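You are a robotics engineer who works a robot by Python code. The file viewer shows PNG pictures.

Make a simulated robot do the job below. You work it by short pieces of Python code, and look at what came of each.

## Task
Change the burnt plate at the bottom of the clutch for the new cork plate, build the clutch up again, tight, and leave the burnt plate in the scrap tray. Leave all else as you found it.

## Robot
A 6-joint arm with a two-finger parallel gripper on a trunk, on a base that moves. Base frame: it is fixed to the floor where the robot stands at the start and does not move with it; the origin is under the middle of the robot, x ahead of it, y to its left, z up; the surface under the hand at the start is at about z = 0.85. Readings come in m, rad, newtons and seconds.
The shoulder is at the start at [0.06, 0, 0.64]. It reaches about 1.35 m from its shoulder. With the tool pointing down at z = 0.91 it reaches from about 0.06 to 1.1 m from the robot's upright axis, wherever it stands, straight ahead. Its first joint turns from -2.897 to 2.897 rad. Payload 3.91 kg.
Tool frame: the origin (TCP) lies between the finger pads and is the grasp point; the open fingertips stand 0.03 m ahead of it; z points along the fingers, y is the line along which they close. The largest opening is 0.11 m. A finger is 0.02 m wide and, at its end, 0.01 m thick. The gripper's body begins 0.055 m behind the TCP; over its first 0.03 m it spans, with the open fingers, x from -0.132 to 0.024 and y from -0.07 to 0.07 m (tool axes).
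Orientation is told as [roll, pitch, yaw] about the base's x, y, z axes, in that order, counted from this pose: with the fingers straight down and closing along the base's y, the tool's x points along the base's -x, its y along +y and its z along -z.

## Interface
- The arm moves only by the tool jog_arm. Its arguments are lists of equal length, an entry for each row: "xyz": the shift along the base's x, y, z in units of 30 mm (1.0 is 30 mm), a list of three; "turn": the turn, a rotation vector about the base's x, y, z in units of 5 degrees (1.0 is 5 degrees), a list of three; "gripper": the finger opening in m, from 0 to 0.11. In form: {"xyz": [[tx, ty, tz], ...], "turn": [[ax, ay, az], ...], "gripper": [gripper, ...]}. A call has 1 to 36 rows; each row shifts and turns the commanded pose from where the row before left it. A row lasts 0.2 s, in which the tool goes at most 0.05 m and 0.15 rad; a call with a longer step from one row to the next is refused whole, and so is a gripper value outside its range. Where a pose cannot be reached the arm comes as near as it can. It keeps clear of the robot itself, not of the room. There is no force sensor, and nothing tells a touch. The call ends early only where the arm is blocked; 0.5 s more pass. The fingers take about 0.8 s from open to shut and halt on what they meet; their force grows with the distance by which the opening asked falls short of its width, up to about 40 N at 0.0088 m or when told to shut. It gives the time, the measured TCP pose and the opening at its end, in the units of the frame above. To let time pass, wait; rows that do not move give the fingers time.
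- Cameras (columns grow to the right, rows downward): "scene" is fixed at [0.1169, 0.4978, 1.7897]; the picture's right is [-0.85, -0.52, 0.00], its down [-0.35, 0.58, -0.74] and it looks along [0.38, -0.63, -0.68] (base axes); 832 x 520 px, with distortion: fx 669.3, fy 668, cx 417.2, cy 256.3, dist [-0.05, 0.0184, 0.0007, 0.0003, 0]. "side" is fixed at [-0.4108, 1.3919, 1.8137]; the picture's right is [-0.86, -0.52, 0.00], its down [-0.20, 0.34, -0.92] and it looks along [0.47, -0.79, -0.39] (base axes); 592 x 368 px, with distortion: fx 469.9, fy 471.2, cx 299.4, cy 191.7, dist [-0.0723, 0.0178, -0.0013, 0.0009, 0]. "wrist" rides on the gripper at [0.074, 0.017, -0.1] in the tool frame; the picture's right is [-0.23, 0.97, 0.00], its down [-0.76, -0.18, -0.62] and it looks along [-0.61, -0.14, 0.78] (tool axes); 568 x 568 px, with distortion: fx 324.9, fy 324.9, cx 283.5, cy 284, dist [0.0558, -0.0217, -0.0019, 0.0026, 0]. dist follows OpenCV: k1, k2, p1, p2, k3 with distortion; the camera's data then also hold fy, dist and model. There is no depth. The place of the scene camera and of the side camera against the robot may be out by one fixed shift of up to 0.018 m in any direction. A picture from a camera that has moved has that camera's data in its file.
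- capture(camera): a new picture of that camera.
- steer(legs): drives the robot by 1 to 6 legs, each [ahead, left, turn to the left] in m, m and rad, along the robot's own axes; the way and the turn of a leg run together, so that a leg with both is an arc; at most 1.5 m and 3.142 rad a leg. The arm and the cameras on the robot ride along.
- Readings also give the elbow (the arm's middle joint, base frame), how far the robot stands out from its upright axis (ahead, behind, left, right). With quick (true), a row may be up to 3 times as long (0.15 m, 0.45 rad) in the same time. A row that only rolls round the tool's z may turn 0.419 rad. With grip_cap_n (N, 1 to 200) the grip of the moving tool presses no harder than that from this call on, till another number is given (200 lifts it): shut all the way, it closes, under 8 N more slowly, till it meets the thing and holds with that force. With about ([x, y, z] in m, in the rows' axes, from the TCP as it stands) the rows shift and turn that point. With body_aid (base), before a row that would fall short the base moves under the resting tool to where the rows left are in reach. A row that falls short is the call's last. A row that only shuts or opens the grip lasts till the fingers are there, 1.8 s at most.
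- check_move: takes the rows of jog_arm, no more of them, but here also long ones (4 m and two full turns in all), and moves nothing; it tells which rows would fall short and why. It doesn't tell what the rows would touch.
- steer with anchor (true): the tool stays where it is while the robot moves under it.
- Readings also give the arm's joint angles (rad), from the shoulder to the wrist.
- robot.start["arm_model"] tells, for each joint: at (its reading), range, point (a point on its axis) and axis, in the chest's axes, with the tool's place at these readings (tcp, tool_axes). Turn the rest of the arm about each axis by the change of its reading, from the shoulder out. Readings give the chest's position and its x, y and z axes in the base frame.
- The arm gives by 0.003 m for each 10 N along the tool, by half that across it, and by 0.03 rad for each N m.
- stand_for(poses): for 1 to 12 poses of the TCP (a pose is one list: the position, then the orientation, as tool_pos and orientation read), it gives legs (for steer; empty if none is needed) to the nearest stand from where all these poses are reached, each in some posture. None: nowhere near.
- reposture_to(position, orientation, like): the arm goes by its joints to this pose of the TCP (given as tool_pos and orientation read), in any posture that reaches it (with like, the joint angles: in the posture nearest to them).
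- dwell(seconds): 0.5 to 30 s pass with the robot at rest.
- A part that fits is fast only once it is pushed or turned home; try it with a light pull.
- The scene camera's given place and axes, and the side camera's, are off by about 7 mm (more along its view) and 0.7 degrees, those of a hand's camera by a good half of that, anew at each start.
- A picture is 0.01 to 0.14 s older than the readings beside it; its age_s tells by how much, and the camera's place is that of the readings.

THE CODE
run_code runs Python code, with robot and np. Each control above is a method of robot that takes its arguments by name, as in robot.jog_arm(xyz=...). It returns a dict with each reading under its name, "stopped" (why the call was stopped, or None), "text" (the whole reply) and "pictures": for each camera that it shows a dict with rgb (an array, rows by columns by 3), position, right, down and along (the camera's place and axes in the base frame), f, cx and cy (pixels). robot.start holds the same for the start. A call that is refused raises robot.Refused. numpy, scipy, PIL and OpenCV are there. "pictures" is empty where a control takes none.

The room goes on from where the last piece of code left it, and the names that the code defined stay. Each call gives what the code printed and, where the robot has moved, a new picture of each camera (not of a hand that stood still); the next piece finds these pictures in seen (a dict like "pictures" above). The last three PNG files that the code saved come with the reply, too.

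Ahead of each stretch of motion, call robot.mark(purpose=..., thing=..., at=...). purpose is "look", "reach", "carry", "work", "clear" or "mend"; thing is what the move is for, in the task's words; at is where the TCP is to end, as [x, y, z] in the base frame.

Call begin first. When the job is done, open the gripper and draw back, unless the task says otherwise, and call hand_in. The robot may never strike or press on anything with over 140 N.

Request:
begin()

```text
The code runs in /workdir/runs/start0.
clock: 0.0
tool_pos: [0.4236, -0.4395, 1.0992]
orientation: [0.0, 0.002, 0.0]
gripper_width: 0.1099
joint angles: [0.88, -0.04, 0.0, 1.564, 0.0, 1.616, -0.88]
elbow: [0.0726, -0.0193, 1.2329]
robot x, y, heading: [0.0009, -0.0033, 0.002]
stands out: [0.558, 0.305, 0.305, 0.509]
chest position: [0.0607, -0.002, 0.6389]
chest axes: [[1.0, 0.0, -0.0021], [0.0, 1.0, 0.0014], [0.0021, -0.0014, 1.0]]
at 0 s; pictures: scene, wrist, side
```

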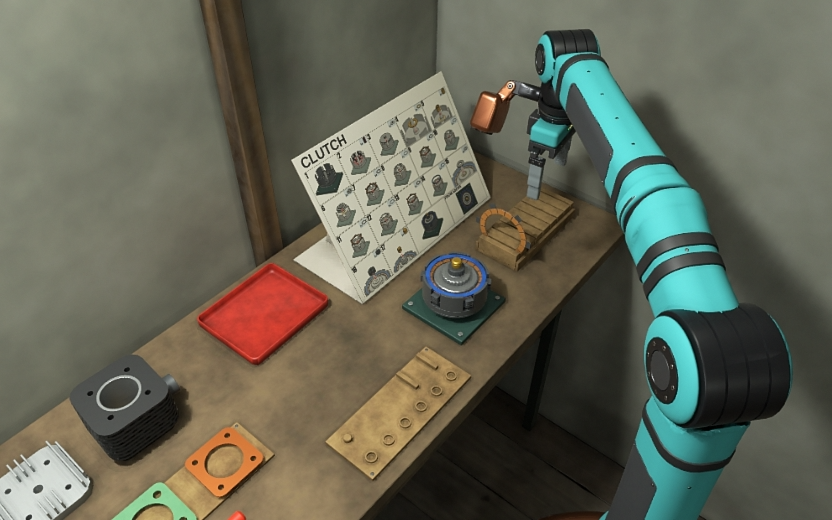

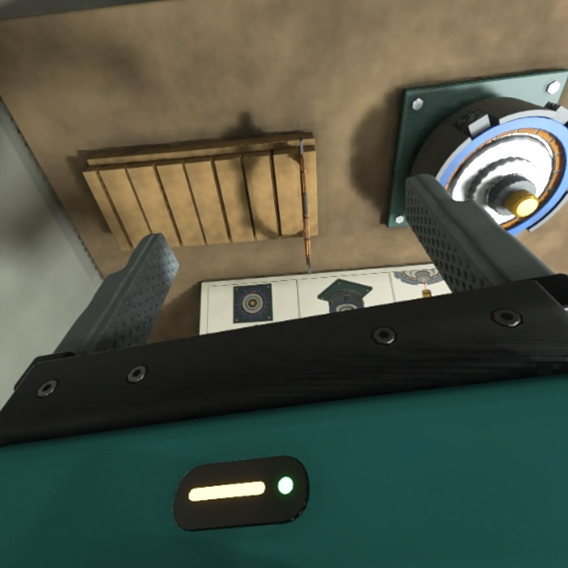

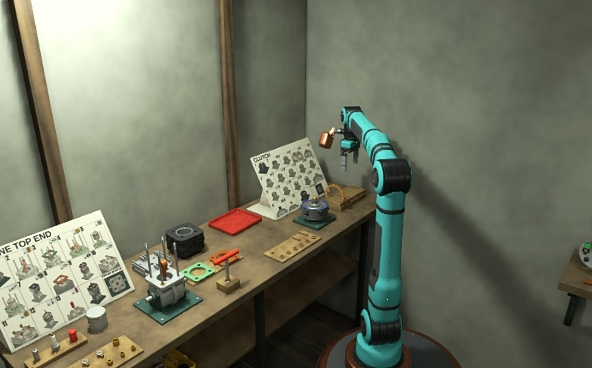

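```python
import os, json
from PIL import Image
print(robot.start.keys())
for k,v in robot.start.items():
    if k!='pictures': print(k, v)
P=robot.start['pictures']
for k,v in P.items():
    print(k,{a:(b if a!='rgb' else b.shape) for a,b in v.items()})
def crop(pic,box,s,name):
    im=Image.fromarray(pic['rgb']).crop(box)
    im=im.resize((int(im.width*s),int(im.height*s)),Image.LANCZOS); im.save(name)
crop(P['scene'],(280,60,500,310),5,'a.png')
crop(P['scene'],(390,180,600,360),6,'b.png')
crop(P['wrist'],(368,50,568,300),5,'c.png')
print(os.listdir('.'))
```

```text
dict_keys(['stopped', 'text', 'clock', 'tool_pos', 'orientation', 'gripper_width', 'joint angles', 'elbow', 'robot x, y, heading', 'stands out', 'chest position', 'chest axes', 'pictures', 'arm_model'])
stopped None
text clock: 0.0
tool_pos: [0.4236, -0.4395, 1.0992]
orientation: [0.0, 0.002, 0.0]
gripper_width: 0.1099
joint angles: [0.88, -0.04, 0.0, 1.564, 0.0, 1.616, -0.88]
elbow: [0.0726, -0.0193, 1.2329]
robot x, y, heading: [0.0009, -0.0033, 0.002]
stands out: [0.558, 0.305, 0.305, 0.509]
chest position: [0.0607, -0.002, 0.6389]
chest axes: [[1.0, 0.0, -0.0021], [0.0, 1.0, 0.0014], [0.0021, -0.0014, 1.0]]
clock 0.0
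tool_pos [0.4236, -0.4395, 1.0992]
orientation [0.0, 0.002, 0.0]
gripper_width 0.1099
joint angles [0.88, -0.04, 0.0, 1.564, 0.0, 1.616, -0.88]
elbow [0.0726, -0.0193, 1.2329]
robot x, y, heading [0.0009, -0.0033, 0.002]
stands out [0.558, 0.305, 0.305, 0.509]
chest position [0.0607, -0.002, 0.6389]
chest axes [[1.0, 0.0, -0.0021], [0.0, 1.0, 0.0014], [0.0021, -0.0014, 1.0]]
arm_model {'at': [0.87982, -0.03997, 0.0, 1.56469, 0.00052, 1.61565, -0.87965], 'range': [[-2.86234, 2.86234], [-1.46608, 2.05949], [0.0, 0.0], [0.03491, 2.56563], [-2.86234, 2.86234], [-2.00713, 2.00713], [-3.00197, 3.00197]], 'point': [[-0.0011, 0.0007, -0.1493], [-0.0014, 0.0009, 0.0007], [-0.0063, 0.0067, 0.1783], [0.0117, -0.0156, 0.5949], [0.1217, -0.1486, 0.6496], [0.3586, -0.435, 0.6677], [0.3588, -0.4352, 0.5977]], 'axis': [[0.0021, -0.0014, -1.0], [0.7706, 0.6373, 0.0007], [0.0, 0.0, 0.0], [0.7706, 0.6373, 0.0007], [0.6366, -0.7697, 0.0486], [0.7706, 0.6374, 0.0012], [0.0033, -0.0021, -1.0]], 'slides': [False, False, False, False, False, False, False], 'tcp': [0.3592, -0.4355, 0.4627], 'tool_axes': [[-1.0, 0.0001, -0.0033], [0.0001, 1.0, -0.0021], [0.0033, -0.0021, -1.0]]}
scene {'position': array([0.1169, 0.4978, 1.7897]), 'right': array([-0.8542, -0.52  ,  0.    ]), 'down': array([-0.3513,  0.5771, -0.7373]), 'along': array([ 0.3834, -0.6298, -0.6756]), 'f': 669.3, 'cx': 417.2, 'cy': 256.3, 'fy': 668.0, 'dist': array([-0.05  ,  0.0184,  0.0007,  0.0003,  0.    ]), 'model': 'radial', 'age_s': 0.077, 'rgb': (520, 832, 3)}
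wrist {'position': array([ 0.3511, -0.4217,  1.1989]), 'right': array([2.272e-01, 9.738e-01, 9.000e-04]), 'down': array([ 0.7621, -0.1783,  0.6223]), 'along': array([ 0.6062, -0.1407, -0.7828]), 'f': 324.9, 'cx': 283.5, 'cy': 284.0, 'fy': 324.9, 'dist': array([ 0.0558, -0.0217, -0.0019,  0.0026,  0.    ]), 'model': 'radial', 'age_s': 0.024, 'rgb': (568, 568, 3)}
side {'position': array([-0.4108,  1.3919,  1.8137]), 'right': array([-0.8566, -0.516 ,  0.    ]), 'down': array([-0.2024,  0.3361, -0.9198]), 'along': array([ 0.4746, -0.7879, -0.3923]), 'f': 469.9, 'cx': 299.4, 'cy': 191.7, 'fy': 471.2, 'dist': array([-0.0723,  0.0178, -0.0013,  0.0009,  0.    ]), 'model': 'radial', 'age_s': 0.096, 'rgb': (368, 592, 3)}
['now.json', '.link', '.new', 'a.png', '.mark', 'c.png', '.shown', 'printed.txt', 'pics', 'b.png']
at 0 s; pictures: a.png, b.png, c.png
```

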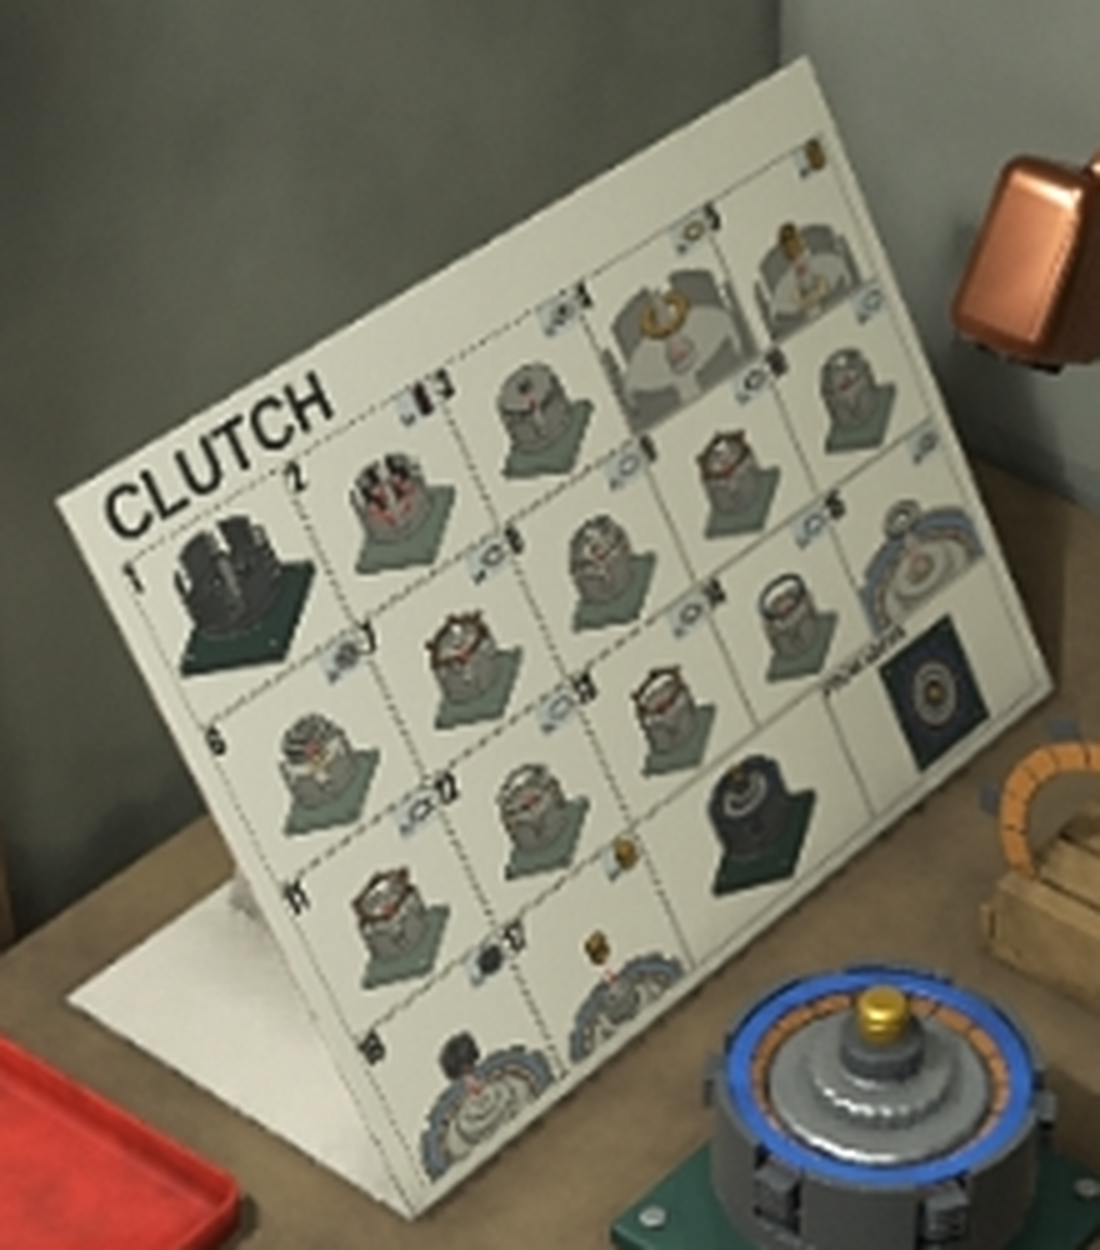

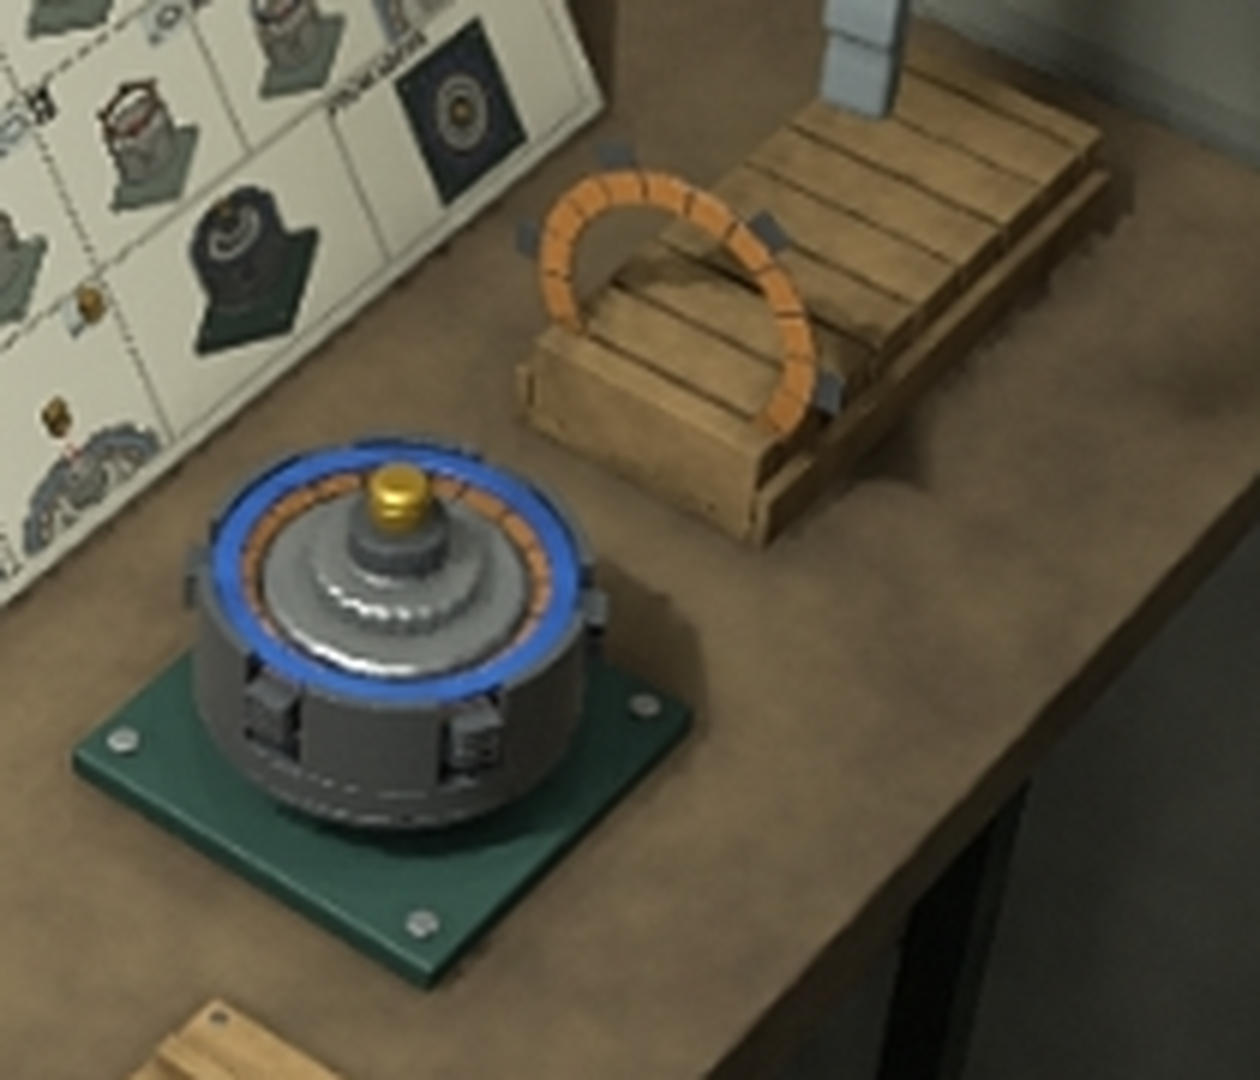

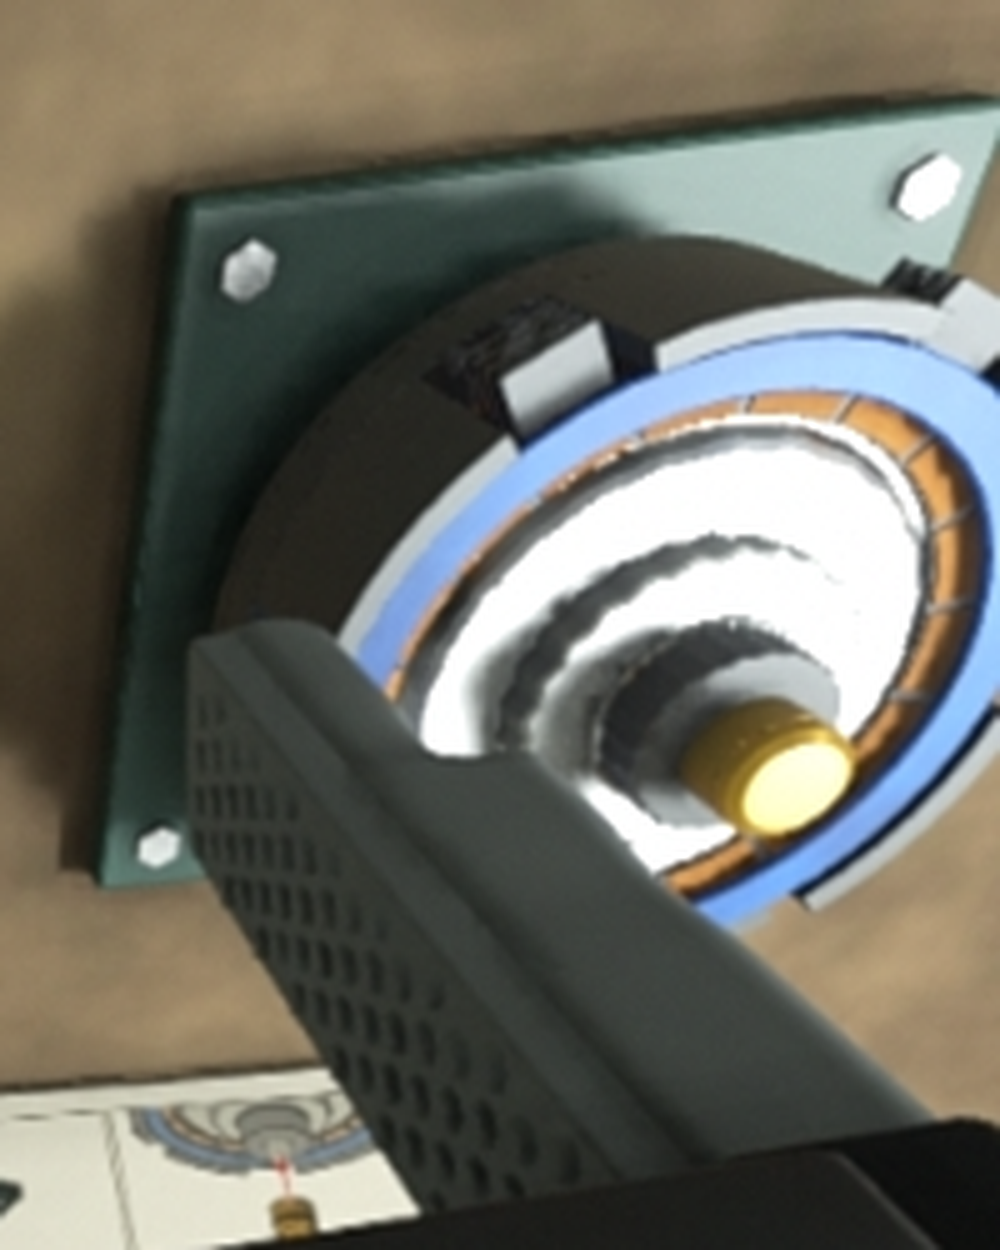

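```python
import cv2
from scipy.spatial.transform import Rotation as Rot
def Kd(p): return np.array([[p['f'],0,p['cx']],[0,p.get('fy',p['f']),p['cy']],[0,0,1.]]), np.array(p['dist'],float)
def Rc(p): return np.array([p['right'],p['down'],p['along']],float)
def ray(p,uv):
    K,d=Kd(p); uv=np.array(uv,float).reshape(-1,1,2)
    n=cv2.undistortPointsIter(uv,K,d,None,None,(cv2.TERM_CRITERIA_COUNT|cv2.TERM_CRITERIA_EPS,50,1e-9)).reshape(-1,2)
    v=np.c_[n,np.ones(len(n))]@Rc(p); return v/np.linalg.norm(v,axis=1)[:,None]
def onz(p,uv,z):
    r=ray(p,uv); o=np.array(p['position']); t=(z-o[2])/r[:,2]; return o+r*t[:,None]
def proj(p,X):
    K,d=Kd(p); X=np.array(X,float).reshape(-1,3); Xc=(X-p['position'])@Rc(p).T
    uv,_=cv2.projectPoints(Xc.reshape(-1,1,3),np.zeros(3),np.zeros(3),K,d); return uv.reshape(-1,2)
def tri(obs):
    A=np.zeros((3,3));b=np.zeros(3)
    for p,uv in obs:
        r=ray(p,uv)[0];M=np.eye(3)-np.outer(r,r);A+=M;b+=M@p['position']
    X=np.linalg.solve(A,b); return X,[np.round(proj(p,X)[0]-uv,1) for p,uv in obs]
np.set_printoptions(precision=4,suppress=True,linewidth=160)
S,W=P['scene'],P['wrist']
def sb(x,y): return (390+(x+.5)/6-.5,180+(y+.5)/6-.5)
def wc(x,y): return (368+(x+.5)/5-.5,50+(y+.5)/5-.5)
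print('cap top',tri([(S,sb(400,485)),(W,wc(798,782))]))
print('bolt -x-y',tri([(S,sb(645,705)),(W,wc(250,270))]))
print('bolt -x+y',tri([(S,sb(422,923)),(W,wc(928,186))]))
print('base corners',onz(S,[sb(75,750),sb(428,970),sb(692,710)],0.86))
print('tray',onz(S,[(197,319),(270,263),(330,300),(256,361)],0.865))
print('board',onz(S,[(327,441),(425,346),(471,374),(373,477)],0.856))
print('card bottom',onz(S,[(362,303),(491,198),(294,260)],0.85))
print('rack',onz(S,[sb(765,545),sb(520,410),sb(1110,195)],0.85))
crop(S,(310,330,490,490),6,'a.png')
crop(W,(60,100,340,300),4.5,'b.png')
# card warp
src=np.float32([(291,159),(441,71),(491,198),(362,303)])
dst=np.float32([(0,0),(1500,0),(1500,1200),(0,1200)])
H=cv2.getPerspectiveTransform(src,dst)
Image.fromarray(cv2.warpPerspective(S['rgb'],H,(1500,1200),flags=cv2.INTER_LANCZOS4)).save('c.png')
```

```text
cap top (array([ 0.5007, -0.277 ,  0.9819]), [array([3.5, 3.6]), array([-0.1, 12.5])])
bolt -x-y (array([ 0.4365, -0.324 ,  0.8868]), [array([2.7, 1.5]), array([0.9, 7.4])])
bolt -x+y (array([ 0.4542, -0.2141,  0.8798]), [array([3.3, 2.1]), array([-0.1,  9.3])])
base corners [[ 0.5981 -0.2373  0.86  ]
 [ 0.4587 -0.2155  0.86  ]
 [ 0.4383 -0.3552  0.86  ]]
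tray [[ 0.9024 -0.0027  0.865 ]
 [ 0.8862 -0.1918  0.865 ]
 [ 0.7196 -0.1718  0.865 ]
 [ 0.7415  0.015   0.865 ]]
board [[ 0.5428  0.0744  0.856 ]
 [ 0.5101 -0.1751  0.856 ]
 [ 0.4097 -0.1626  0.856 ]
 [ 0.4451  0.0883  0.856 ]]
card bottom [[ 0.6717 -0.2085  0.85  ]
 [ 0.6086 -0.6363  0.85  ]
 [ 0.8621 -0.236   0.85  ]]
rack [[ 0.4546 -0.4475  0.85  ]
 [ 0.5575 -0.4653  0.85  ]
 [ 0.4248 -0.688   0.85  ]]
at 0 s; pictures: a.png, b.png, c.png
```

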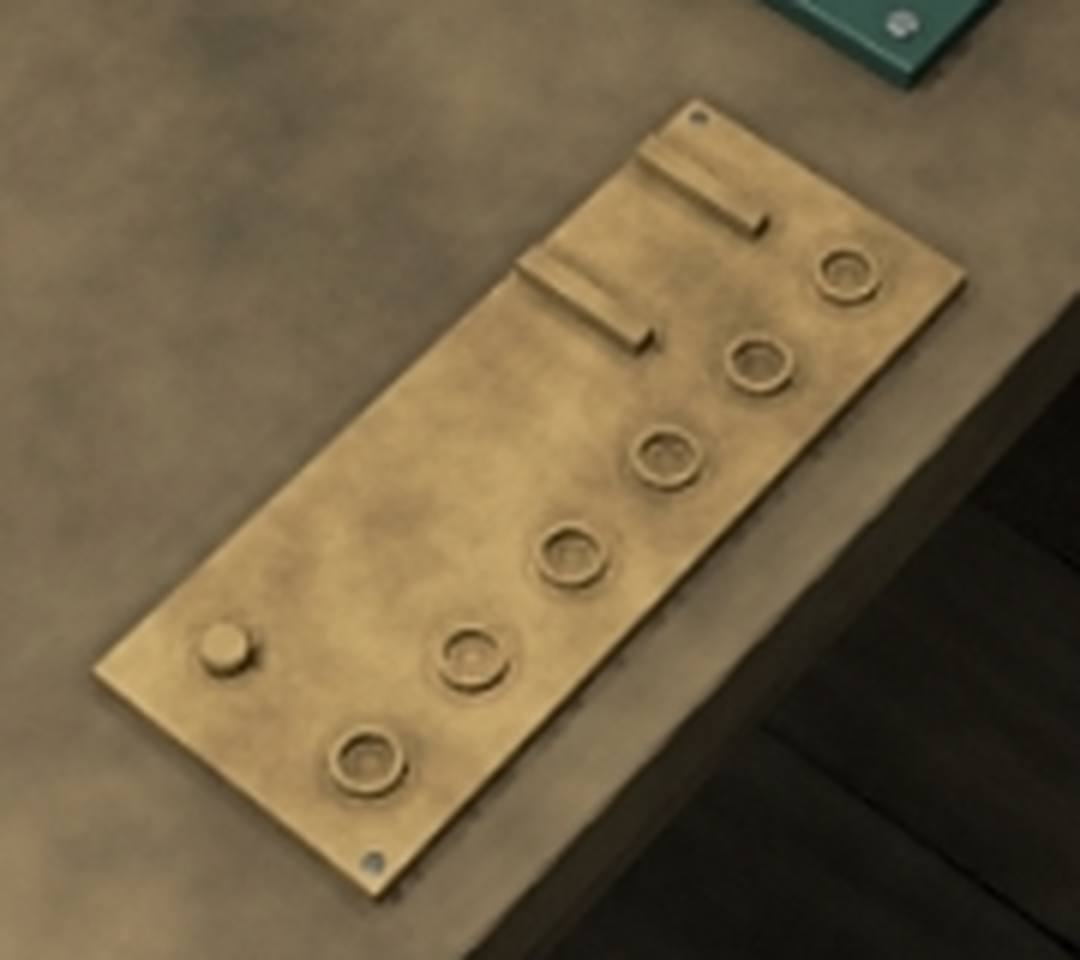

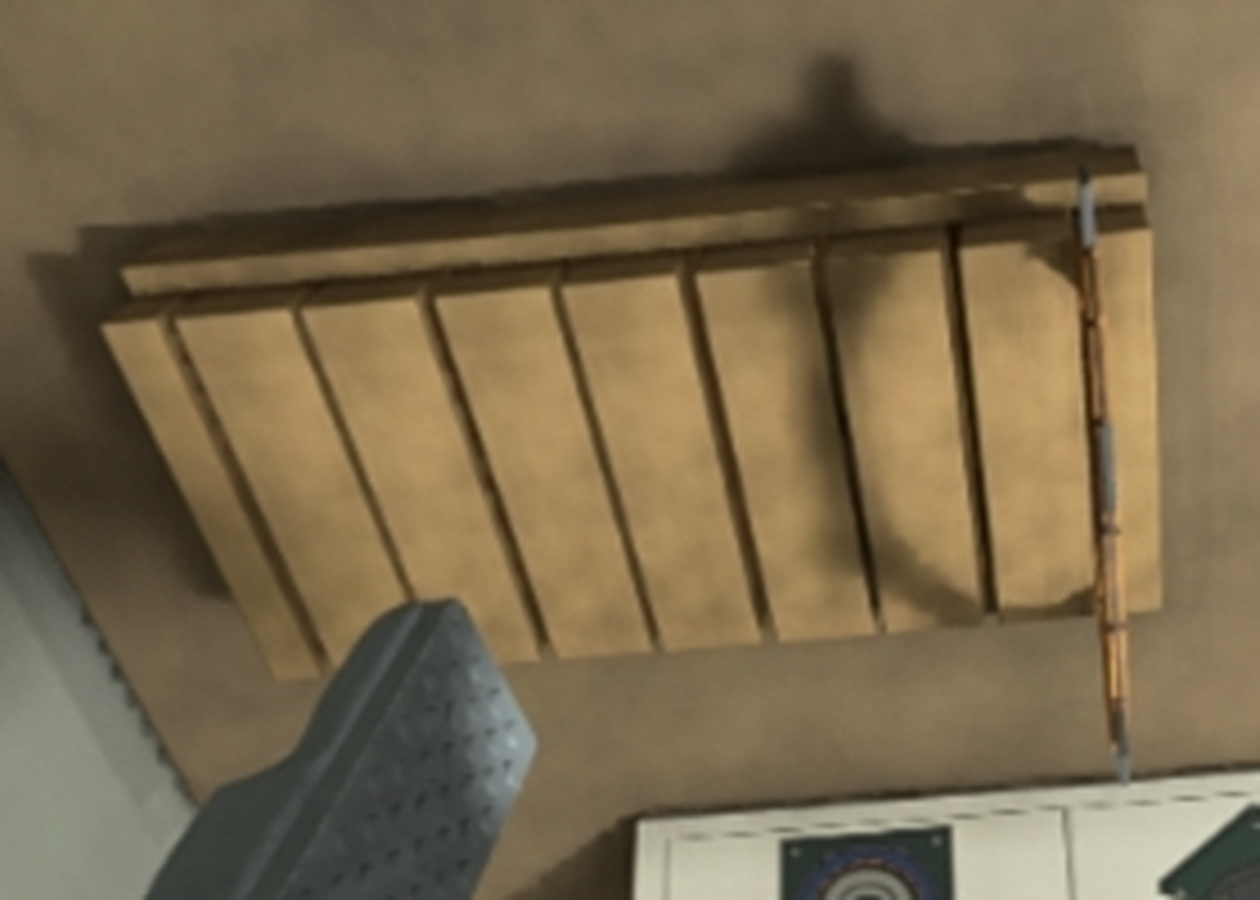

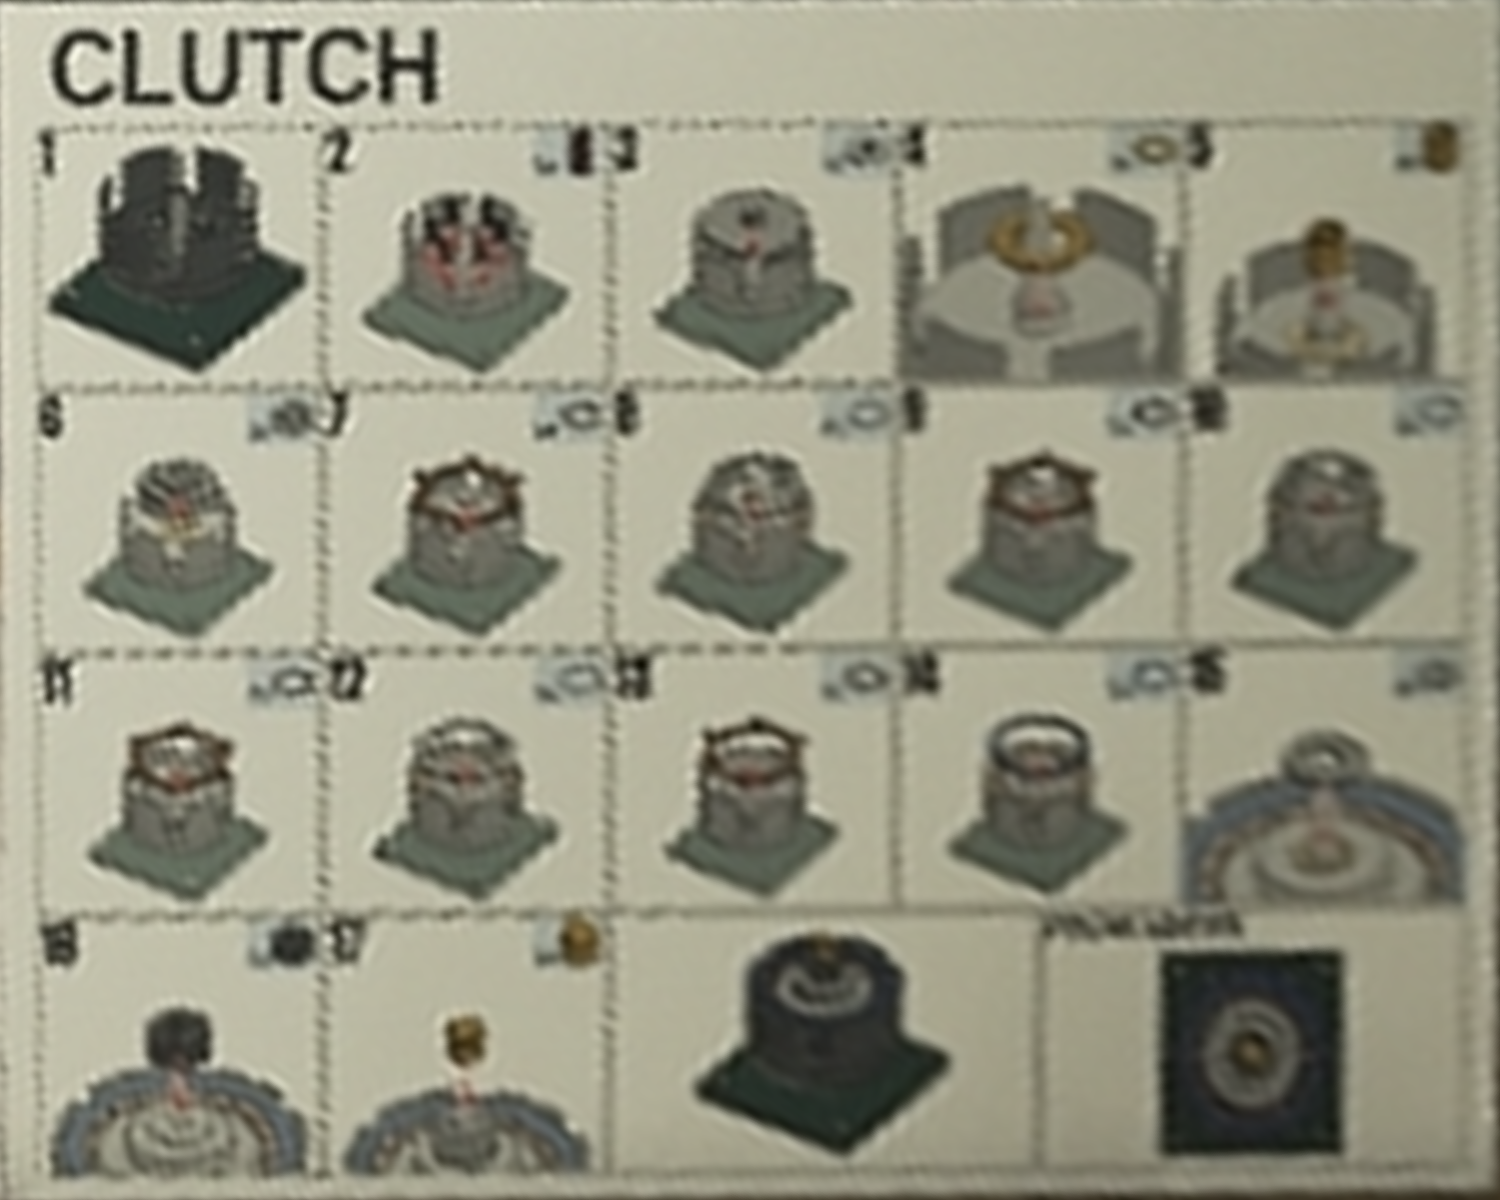

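```python
print('W bolts',onz(W,[wc(250,270),wc(928,186),wc(158,845)],0.864))
print('S bolts',onz(S,[sb(645,705),sb(422,923),sb(123,740)],0.864))
def wb(x,y): return (60+(x+.5)/4.5-.5,100+(y+.5)/4.5-.5)
for z in (0.88,0.885,0.89):
    print(z,'W rack',onz(W,[wb(103,325),wb(1150,230),wb(1160,607),wb(275,680)],z).tolist())
    print(z,'S rack',onz(S,[sb(1100,133),sb(757,457),sb(540,343)],z).tolist())
print('W card',onz(W,[wb(637,820)],0.85))
# blue ring outer edge
bs=[sb(212,570),sb(400,443),sb(583,570),sb(400,703),sb(260,655),sb(540,655),sb(265,485),sb(530,490)]
bw=[wc(840,333),wc(520,450),wc(660,372),wc(365,650),wc(980,380),wc(790,895),wc(920,790)]
def fitc(X):
    A=np.c_[2*X[:,:2],np.ones(len(X))];s=np.linalg.lstsq(A,(X[:,:2]**2).sum(1),rcond=None)[0]
    r=np.sqrt(s[2]+s[0]**2+s[1]**2);return s[:2],r,np.std(np.linalg.norm(X[:,:2]-s[:2],axis=1))
for z in (0.91,0.92,0.93,0.94): print(z,fitc(onz(S,bs,z)),fitc(onz(W,bw,z)))
# card top corners
for uv,b in (((291,159),onz(S,[(362,303)],.85)[0]),((441,71),onz(S,[(491,198)],.85)[0])):
    r=ray(S,uv)[0]; n=np.array([0.146,0.989,0]); t=(b-S['position'])@n/(r@n); print(S['position']+t*r)
crop(P['side'],(230,120,390,280),7,'a.png')
crop(W,(190,255,460,335),5,'b.png')
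```

```text
W bolts [[ 0.4365 -0.3179  0.864 ]
 [ 0.4517 -0.2057  0.864 ]
 [ 0.5487 -0.334   0.864 ]]
S bolts [[ 0.4508 -0.3457  0.864 ]
 [ 0.4677 -0.2278  0.864 ]
 [ 0.5854 -0.2457  0.864 ]]
0.88 W rack [[0.4187921665916542, -0.6375288942300825, 0.88], [0.44940513065148824, -0.41399077746463486, 0.88], [0.5379958188654429, -0.42622320936259633, 0.88], [0.508120358288568, -0.6501596979215185, 0.88]]
0.88 S rack [[0.431694575177482, -0.6828709643276718, 0.88], [0.4643483856018571, -0.45495003368019493, 0.88], [0.5537138989279071, -0.46918377950811574, 0.8799999999999999]]
0.885 W rack [[0.41773082813772416, -0.6341449353992564, 0.885], [0.4478638147115151, -0.4141116495645935, 0.885], [0.5350654987201711, -0.4261522904324835, 0.885], [0.5056584523887786, -0.6465777020306198, 0.885]]
0.885 S rack [[0.42996436425532364, -0.6763816218833072, 0.885], [0.46243869897108947, -0.44971341702811074, 0.885], [0.5513130310652715, -0.4638689296702124, 0.885]]
0.89 W rack [[0.4166694896837942, -0.6307609765684304, 0.89], [0.4463224987715419, -0.4142325216645522, 0.89], [0.5321351785748991, -0.4260813715023707, 0.89], [0.5031965464889891, -0.6429957061397211, 0.89]]
0.89 S rack [[0.42823415333316533, -0.6698922794389426, 0.89], [0.4605290123403219, -0.44447680037602655, 0.89], [0.548912163202636, -0.4585540798323092, 0.89]]
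W card [[ 0.5921 -0.5928  0.85  ]]
0.91 (array([ 0.5274, -0.3168]), np.float64(0.058008997631204436), np.float64(0.0008567145934845069)) (array([ 0.5119, -0.2578]), np.float64(0.05747464597993671), np.float64(0.0005199090718298972))
0.92 (array([ 0.5227, -0.3075]), np.float64(0.05734957967473559), np.float64(0.0008469758803609219)) (array([ 0.5063, -0.2634]), np.float64(0.055485215520264565), np.float64(0.000501912911503477))
0.93 (array([ 0.5181, -0.2982]), np.float64(0.0566901617182579), np.float64(0.0008372371672372775)) (array([ 0.5007, -0.2691]), np.float64(0.053495785060593694), np.float64(0.0004839167511770654))
0.94 (array([ 0.5134, -0.289 ]), np.float64(0.05603074376177872), np.float64(0.0008274984541136472)) (array([ 0.4952, -0.2748]), np.float64(0.0515063546009186), np.float64(0.00046592059085065636))
[ 0.8224 -0.2307  1.1179]
[ 0.7613 -0.6589  1.1176]
at 0 s; pictures: a.png, b.png
```

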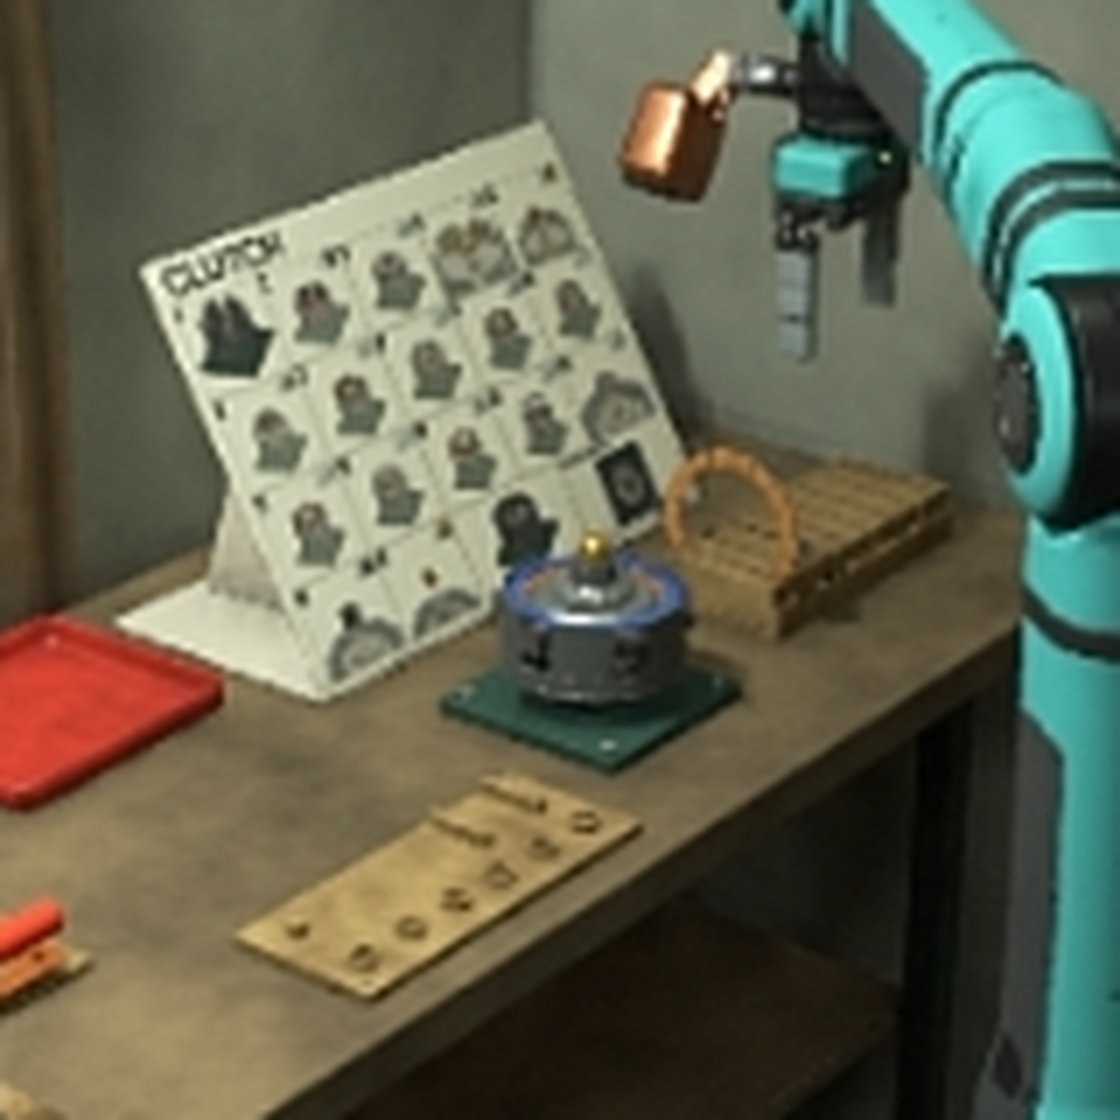

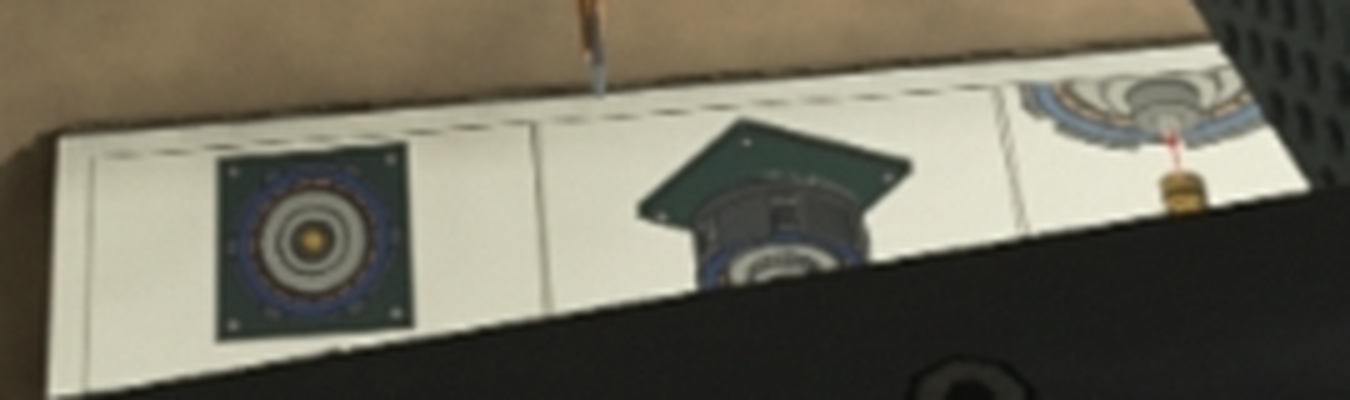

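```python
R0=np.diag([-1.,1,-1])
def o2R(o): return Rot.from_euler('xyz',o).as_matrix()@R0
def R2o(R): return Rot.from_matrix(R@R0).as_euler('xyz')
def rv(v,deg=True): return Rot.from_rotvec(np.radians(v) if deg else v).as_matrix()
def Rz(d): return rv([0,0,d])
st=robot.start
tp0=np.array(st['tool_pos']);tR0=o2R(st['orientation'])
cam_t=tR0.T@(W['position']-tp0); cam_R=Rc(W)@tR0
print(cam_t,cam_R)
def simcam(p,R): 
    A=cam_R@R.T
    return dict(W,position=p+R@cam_t,right=A[0],down=A[1],along=A[2])
cmd={'p':tp0.copy(),'R':R0.copy(),'g':0.11}
LOG=[dict(tag='start',p=tp0,R=tR0,g=st['gripper_width'],pics=P,j=st['joint angles'])]
def plan(wps,v=0.03,w=0.11,p=None,R=None,g=None,ease=True):
    """wps: list of (pos,R,grip) ; returns rows; v,w: top step per row"""
    p=cmd['p'].copy() if p is None else p; R=cmd['R'].copy() if R is None else R; g=cmd['g'] if g is None else g
    pts=[(p,R,g)]
    for a in wps:
        pts.append((pts[-1][0] if a[0] is None else np.array(a[0],float), pts[-1][1] if a[1] is None else a[1], pts[-1][2] if len(a)<3 or a[2] is None else a[2]))
    L=[max(np.linalg.norm(b[0]-a[0])/v,Rot.from_matrix(b[1]@a[1].T).magnitude()/w,1e-6) for a,b in zip(pts,pts[1:])]
    out=[]
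    for i,(a,b) in enumerate(zip(pts,pts[1:])):
        n=max(1,int(np.ceil(L[i]-1e-9))); wts=[1.]*n
        if ease and n>=3:
            if i==0: wts=[.5]+wts
            if i==len(L)-1: wts=wts+[.5]
        s=np.cumsum(wts)/np.sum(wts); d=Rot.from_matrix(b[1]@a[1].T).as_rotvec()
        for t in s: out.append((a[0]+t*(b[0]-a[0]),rv(d*t,False)@a[1],a[2]+t*(b[2]-a[2])))
    return out
def rows(poses,p=None,R=None):
    p=cmd['p'] if p is None else p; R=cmd['R'] if R is None else R
    X=[];T=[];G=[]
    for q,Q,g in poses:
        X.append(((q-p)/0.03).tolist());T.append((np.degrees(Rot.from_matrix(Q@R.T).as_rotvec())/5).tolist());G.append(float(np.clip(g,0,0.11)));p,R=q,Q
    return dict(xyz=X,turn=T,gripper=G)
def run(poses,tag='',**kw):
    global last
    for i in range(0,len(poses),36):
        ch=poses[i:i+36]
        r=robot.jog_arm(**rows(ch),**kw); last=r
        cmd['p'],cmd['R'],cmd['g']=ch[-1][0].copy(),ch[-1][1].copy(),ch[-1][2]
        mp=np.array(r['tool_pos']);mR=o2R(r['orientation'])
        LOG.append(dict(tag=tag,p=mp,R=mR,g=r['gripper_width'],pics=r['pictures'],j=r['joint angles'],cp=cmd['p'].copy(),cR=cmd['R'].copy()))
        print(len(LOG)-1,tag,'t',r['clock'],'pos',mp,'err mm',np.round((mp-cmd['p'])*1e3,1),'rot err deg',np.round(np.degrees(Rot.from_matrix(mR@cmd['R'].T).as_rotvec()),2),'grip',r['gripper_width'],'stopped',r['stopped'],'j',np.round(r['joint angles'],2))
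        if r['stopped']: print(r['text']); return r
    return r
def check(poses):
    r=robot.check_move(**rows(poses)); print(r['text']); return r
TL=np.array([0.806,-0.197,1.118]);TR=np.array([0.745,-0.624,1.118]);BL=np.array([0.656,-0.175,0.85])
def card(u,v): return TL+(TR-TL)*u/1500+(BL-TL)*v/1200
cn=np.cross(BL-TL,TR-TL);cn/=np.linalg.norm(cn);print(cn)
body=np.array([[-.132,-.03,-.055],[-.132,.03,-.055],[-.14,0,-.14],[0,.065,.03],[0,-.065,.03],[.024,.07,-.055],[.024,-.07,-.055]])
looks=[]
for (u,v,d) in ((1040,640,0.235),(440,680,0.235)):
    R=Rz(4)@rv(-np.array(W['right'])*40)@R0
    c=simcam(np.zeros(3),R); r=ray(c,[(285,150)])[0]
    p=card(u,v)-r*d-c['position']; c=simcam(p,R)
    print(p,R2o(R),'clear',((p+body@R.T)-TL)@cn)
    print(np.round(proj(c,[card(a,b) for b in (520,780,1050) for a in (180,470,750,1040,1320)])).reshape(3,-1))
    looks.append((p,R))
check([(looks[0][0],looks[0][1],.11),(looks[1][0],looks[1][1],.11)])
```

```text
[ 0.0727  0.0178 -0.0996] [[-0.2272  0.9738 -0.0014]
 [-0.7609 -0.1783 -0.6238]
 [-0.6078 -0.1407  0.7816]]
[-0.8616  0.1231  0.4924]
[ 0.6099 -0.4715  1.0769] [-0.1881 -0.6764  0.1355] clear [0.119  0.1229 0.1978 0.091  0.0827 0.1792 0.1702]
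[[662. 191. 530. 194. 407. 197. 285. 198. 170. 199.]
 [698.  76. 557.  78. 421.  83. 285.  87. 156.  88.]
 [724. -54. 588. -67. 439. -66. 285. -61. 139. -58.]]
[ 0.6293 -0.2999  1.068 ] [-0.1881 -0.6764  0.1355] clear [0.119  0.1229 0.1978 0.091  0.0827 0.1792 0.1702]
[[ 393.  212.  273.  214.  159.  214.   40.  214.  -75.  214.]
 [ 404.  103.  271.  106.  145.  107.   13.  106. -109.  108.]
 [ 420.  -41.  269.  -37.  126.  -34.  -17.  -30. -140.  -17.]]
every row is in reach
at 0 s; pictures: scene, wrist, side
```

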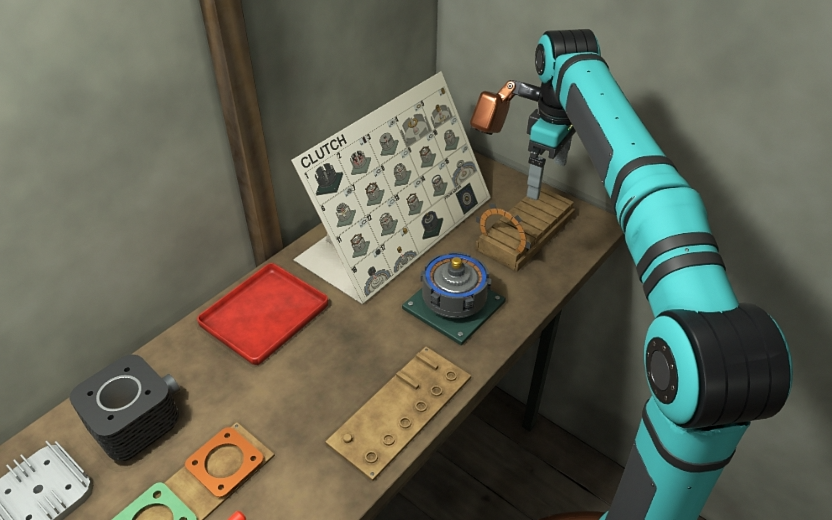

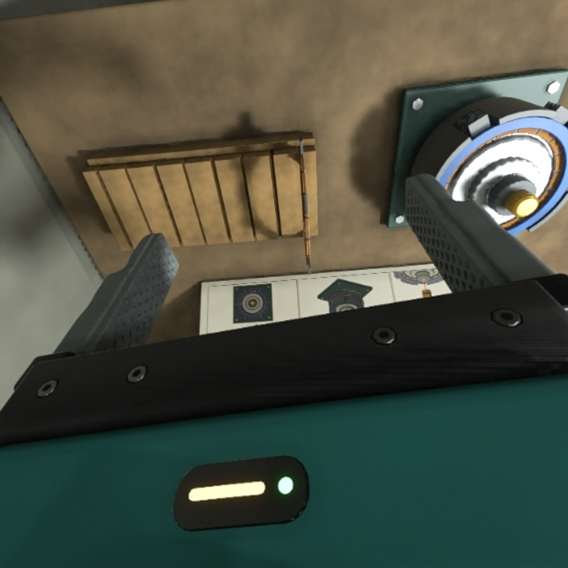

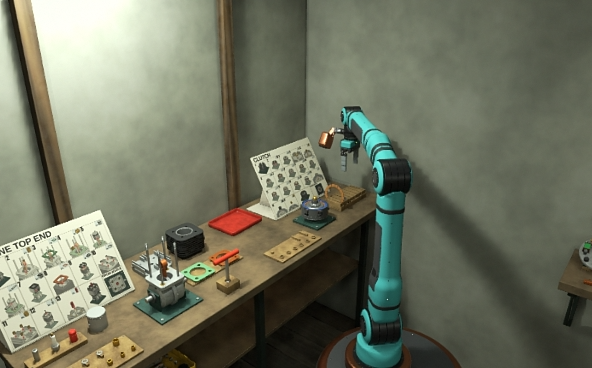

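```python
R=Rz(4)@rv(-np.array(W['right'])*36)@R0
c=simcam(np.zeros(3),R); r=ray(c,[(285,165)])[0]
p=card(690,520)-r*0.245-c['position']; c=simcam(p,R)
print(p,'clear',((p+body@R.T)-TL)@cn)
print(np.round(proj(c,[card(a,b) for b in (260,520,780,1050) for a in (180,470,750,1040,1320)])).reshape(4,-1))
robot.mark(purpose='look',thing='clutch instruction card',at=p.tolist())
r=run(plan([(p,R,.11)]),'card')
w=r['pictures']['wrist']
Image.fromarray(w['rgb'][:300][::-1,::-1]).resize((1704,900),Image.LANCZOS).save('a.png')
```

```text
[ 0.6329 -0.3731  1.1071] clear [0.116  0.1207 0.1925 0.1    0.0897 0.1875 0.1764]
[[485. 257. 370. 258. 263. 259. 153. 260.  45. 260.]
 [500. 160. 376. 163. 260. 165. 142. 166.  27. 166.]
 [519.  45. 384.  50. 258.  54. 129.  55.   5.  55.]
 [539. -92. 394. -89. 255. -85. 114. -81. -16. -74.]]
1 card t 3.2 pos [ 0.6312 -0.3699  1.1075] err mm [-1.7  3.2  0.4] rot err deg [-0.12  0.01 -0.18] grip 0.1099 stopped None j [ 0.66 -0.04  0.    1.62  0.34  1.02 -0.83]
Traceback (most recent call last):
  File "code5", line 9, in <module>
    w=r['pictures']['wrist']
      ~~~~~~~~~~~~~^^^^^^^^^
KeyError: 'wrist'
at 3 s; pictures: scene, wrist, side
```

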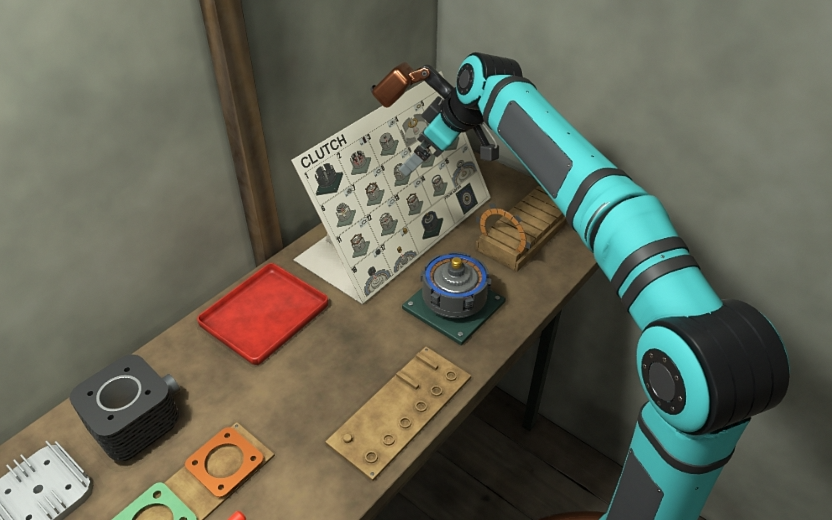

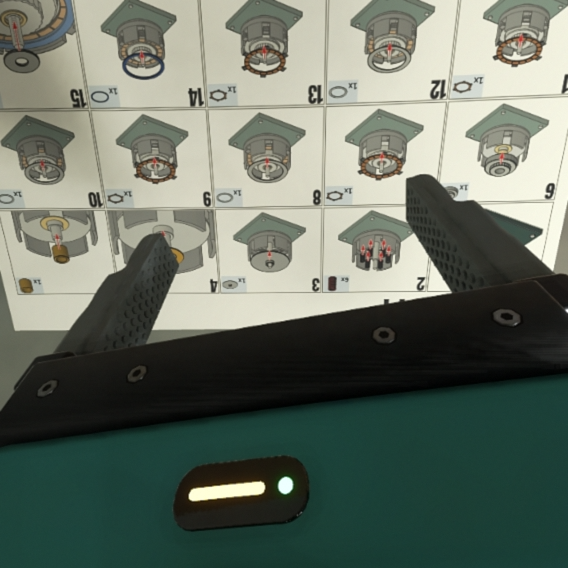

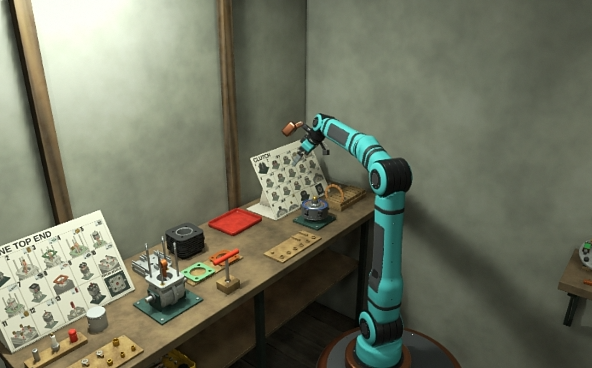

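```python
print(last['text']); print(last['pictures'].keys())
c=robot.capture(camera='wrist'); print(c['text'])
w=c['pictures']['wrist']; print({a:b for a,b in w.items() if a!='rgb'})
print({a:b for a,b in seen['wrist'].items() if a!='rgb'})
LOG[-1]['pics']=dict(seen)
def stack(cam,n=4):
    ps=[robot.capture(camera=cam)['pictures'][cam] for i in range(n)]
    q=dict(ps[-1]); q['rgb']=np.mean([p['rgb'].astype(float) for p in ps],0).round().astype(np.uint8); return q
w=stack('wrist',6)
im=Image.fromarray(w['rgb'][:300][::-1,::-1])
im.crop((0,80,340,300)).resize((1700,1100),Image.LANCZOS).save('a.png')
im.crop((230,80,568,300)).resize((1690,1100),Image.LANCZOS).save('b.png')
im.crop((130,0,568,100)).resize((1752,400),Image.LANCZOS).save('c.png')
```

```text
clock: 3.2
tool_pos: [0.6312, -0.3699, 1.1075]
orientation: [-0.166, -0.609, 0.119]
gripper_width: 0.1099
joint angles: [0.661, -0.04, 0.0, 1.62, 0.335, 1.016, -0.826]
elbow: [0.0743, -0.0151, 1.2317]
joints allow a turn about the tool's z of: [3.84, -2.094]
robot x, y, heading: [0.0009, -0.0033, 0.002]
stands out: [0.716, 0.305, 0.305, 0.442]
chest position: [0.0609, -0.0018, 0.6389]
chest axes: [[1.0, 0.0, -0.0025], [0.0, 1.0, 0.0011], [0.0025, -0.0011, 1.0]]
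dict_keys([])
taken
{'position': array([ 0.513 , -0.352 ,  1.1441]), 'right': array([ 0.1634,  0.9865, -0.0027]), 'down': array([ 0.2628, -0.0409,  0.964 ]), 'along': array([ 0.9509, -0.1582, -0.2659]), 'f': 324.9, 'cx': 283.5, 'cy': 284.0, 'fy': 324.9, 'dist': array([ 0.0558, -0.0217, -0.0019,  0.0026,  0.    ]), 'model': 'radial', 'age_s': 0.027}
{'position': array([ 0.513 , -0.352 ,  1.1441]), 'right': array([ 0.1634,  0.9865, -0.0027]), 'down': array([ 0.2628, -0.0409,  0.964 ]), 'along': array([ 0.9509, -0.1582, -0.2659]), 'f': 324.9, 'cx': 283.5, 'cy': 284.0, 'fy': 324.9, 'dist': array([ 0.0558, -0.0217, -0.0019,  0.0026,  0.    ]), 'model': 'radial', 'age_s': 0.027}
at 3 s; pictures: a.png, b.png, c.png
```

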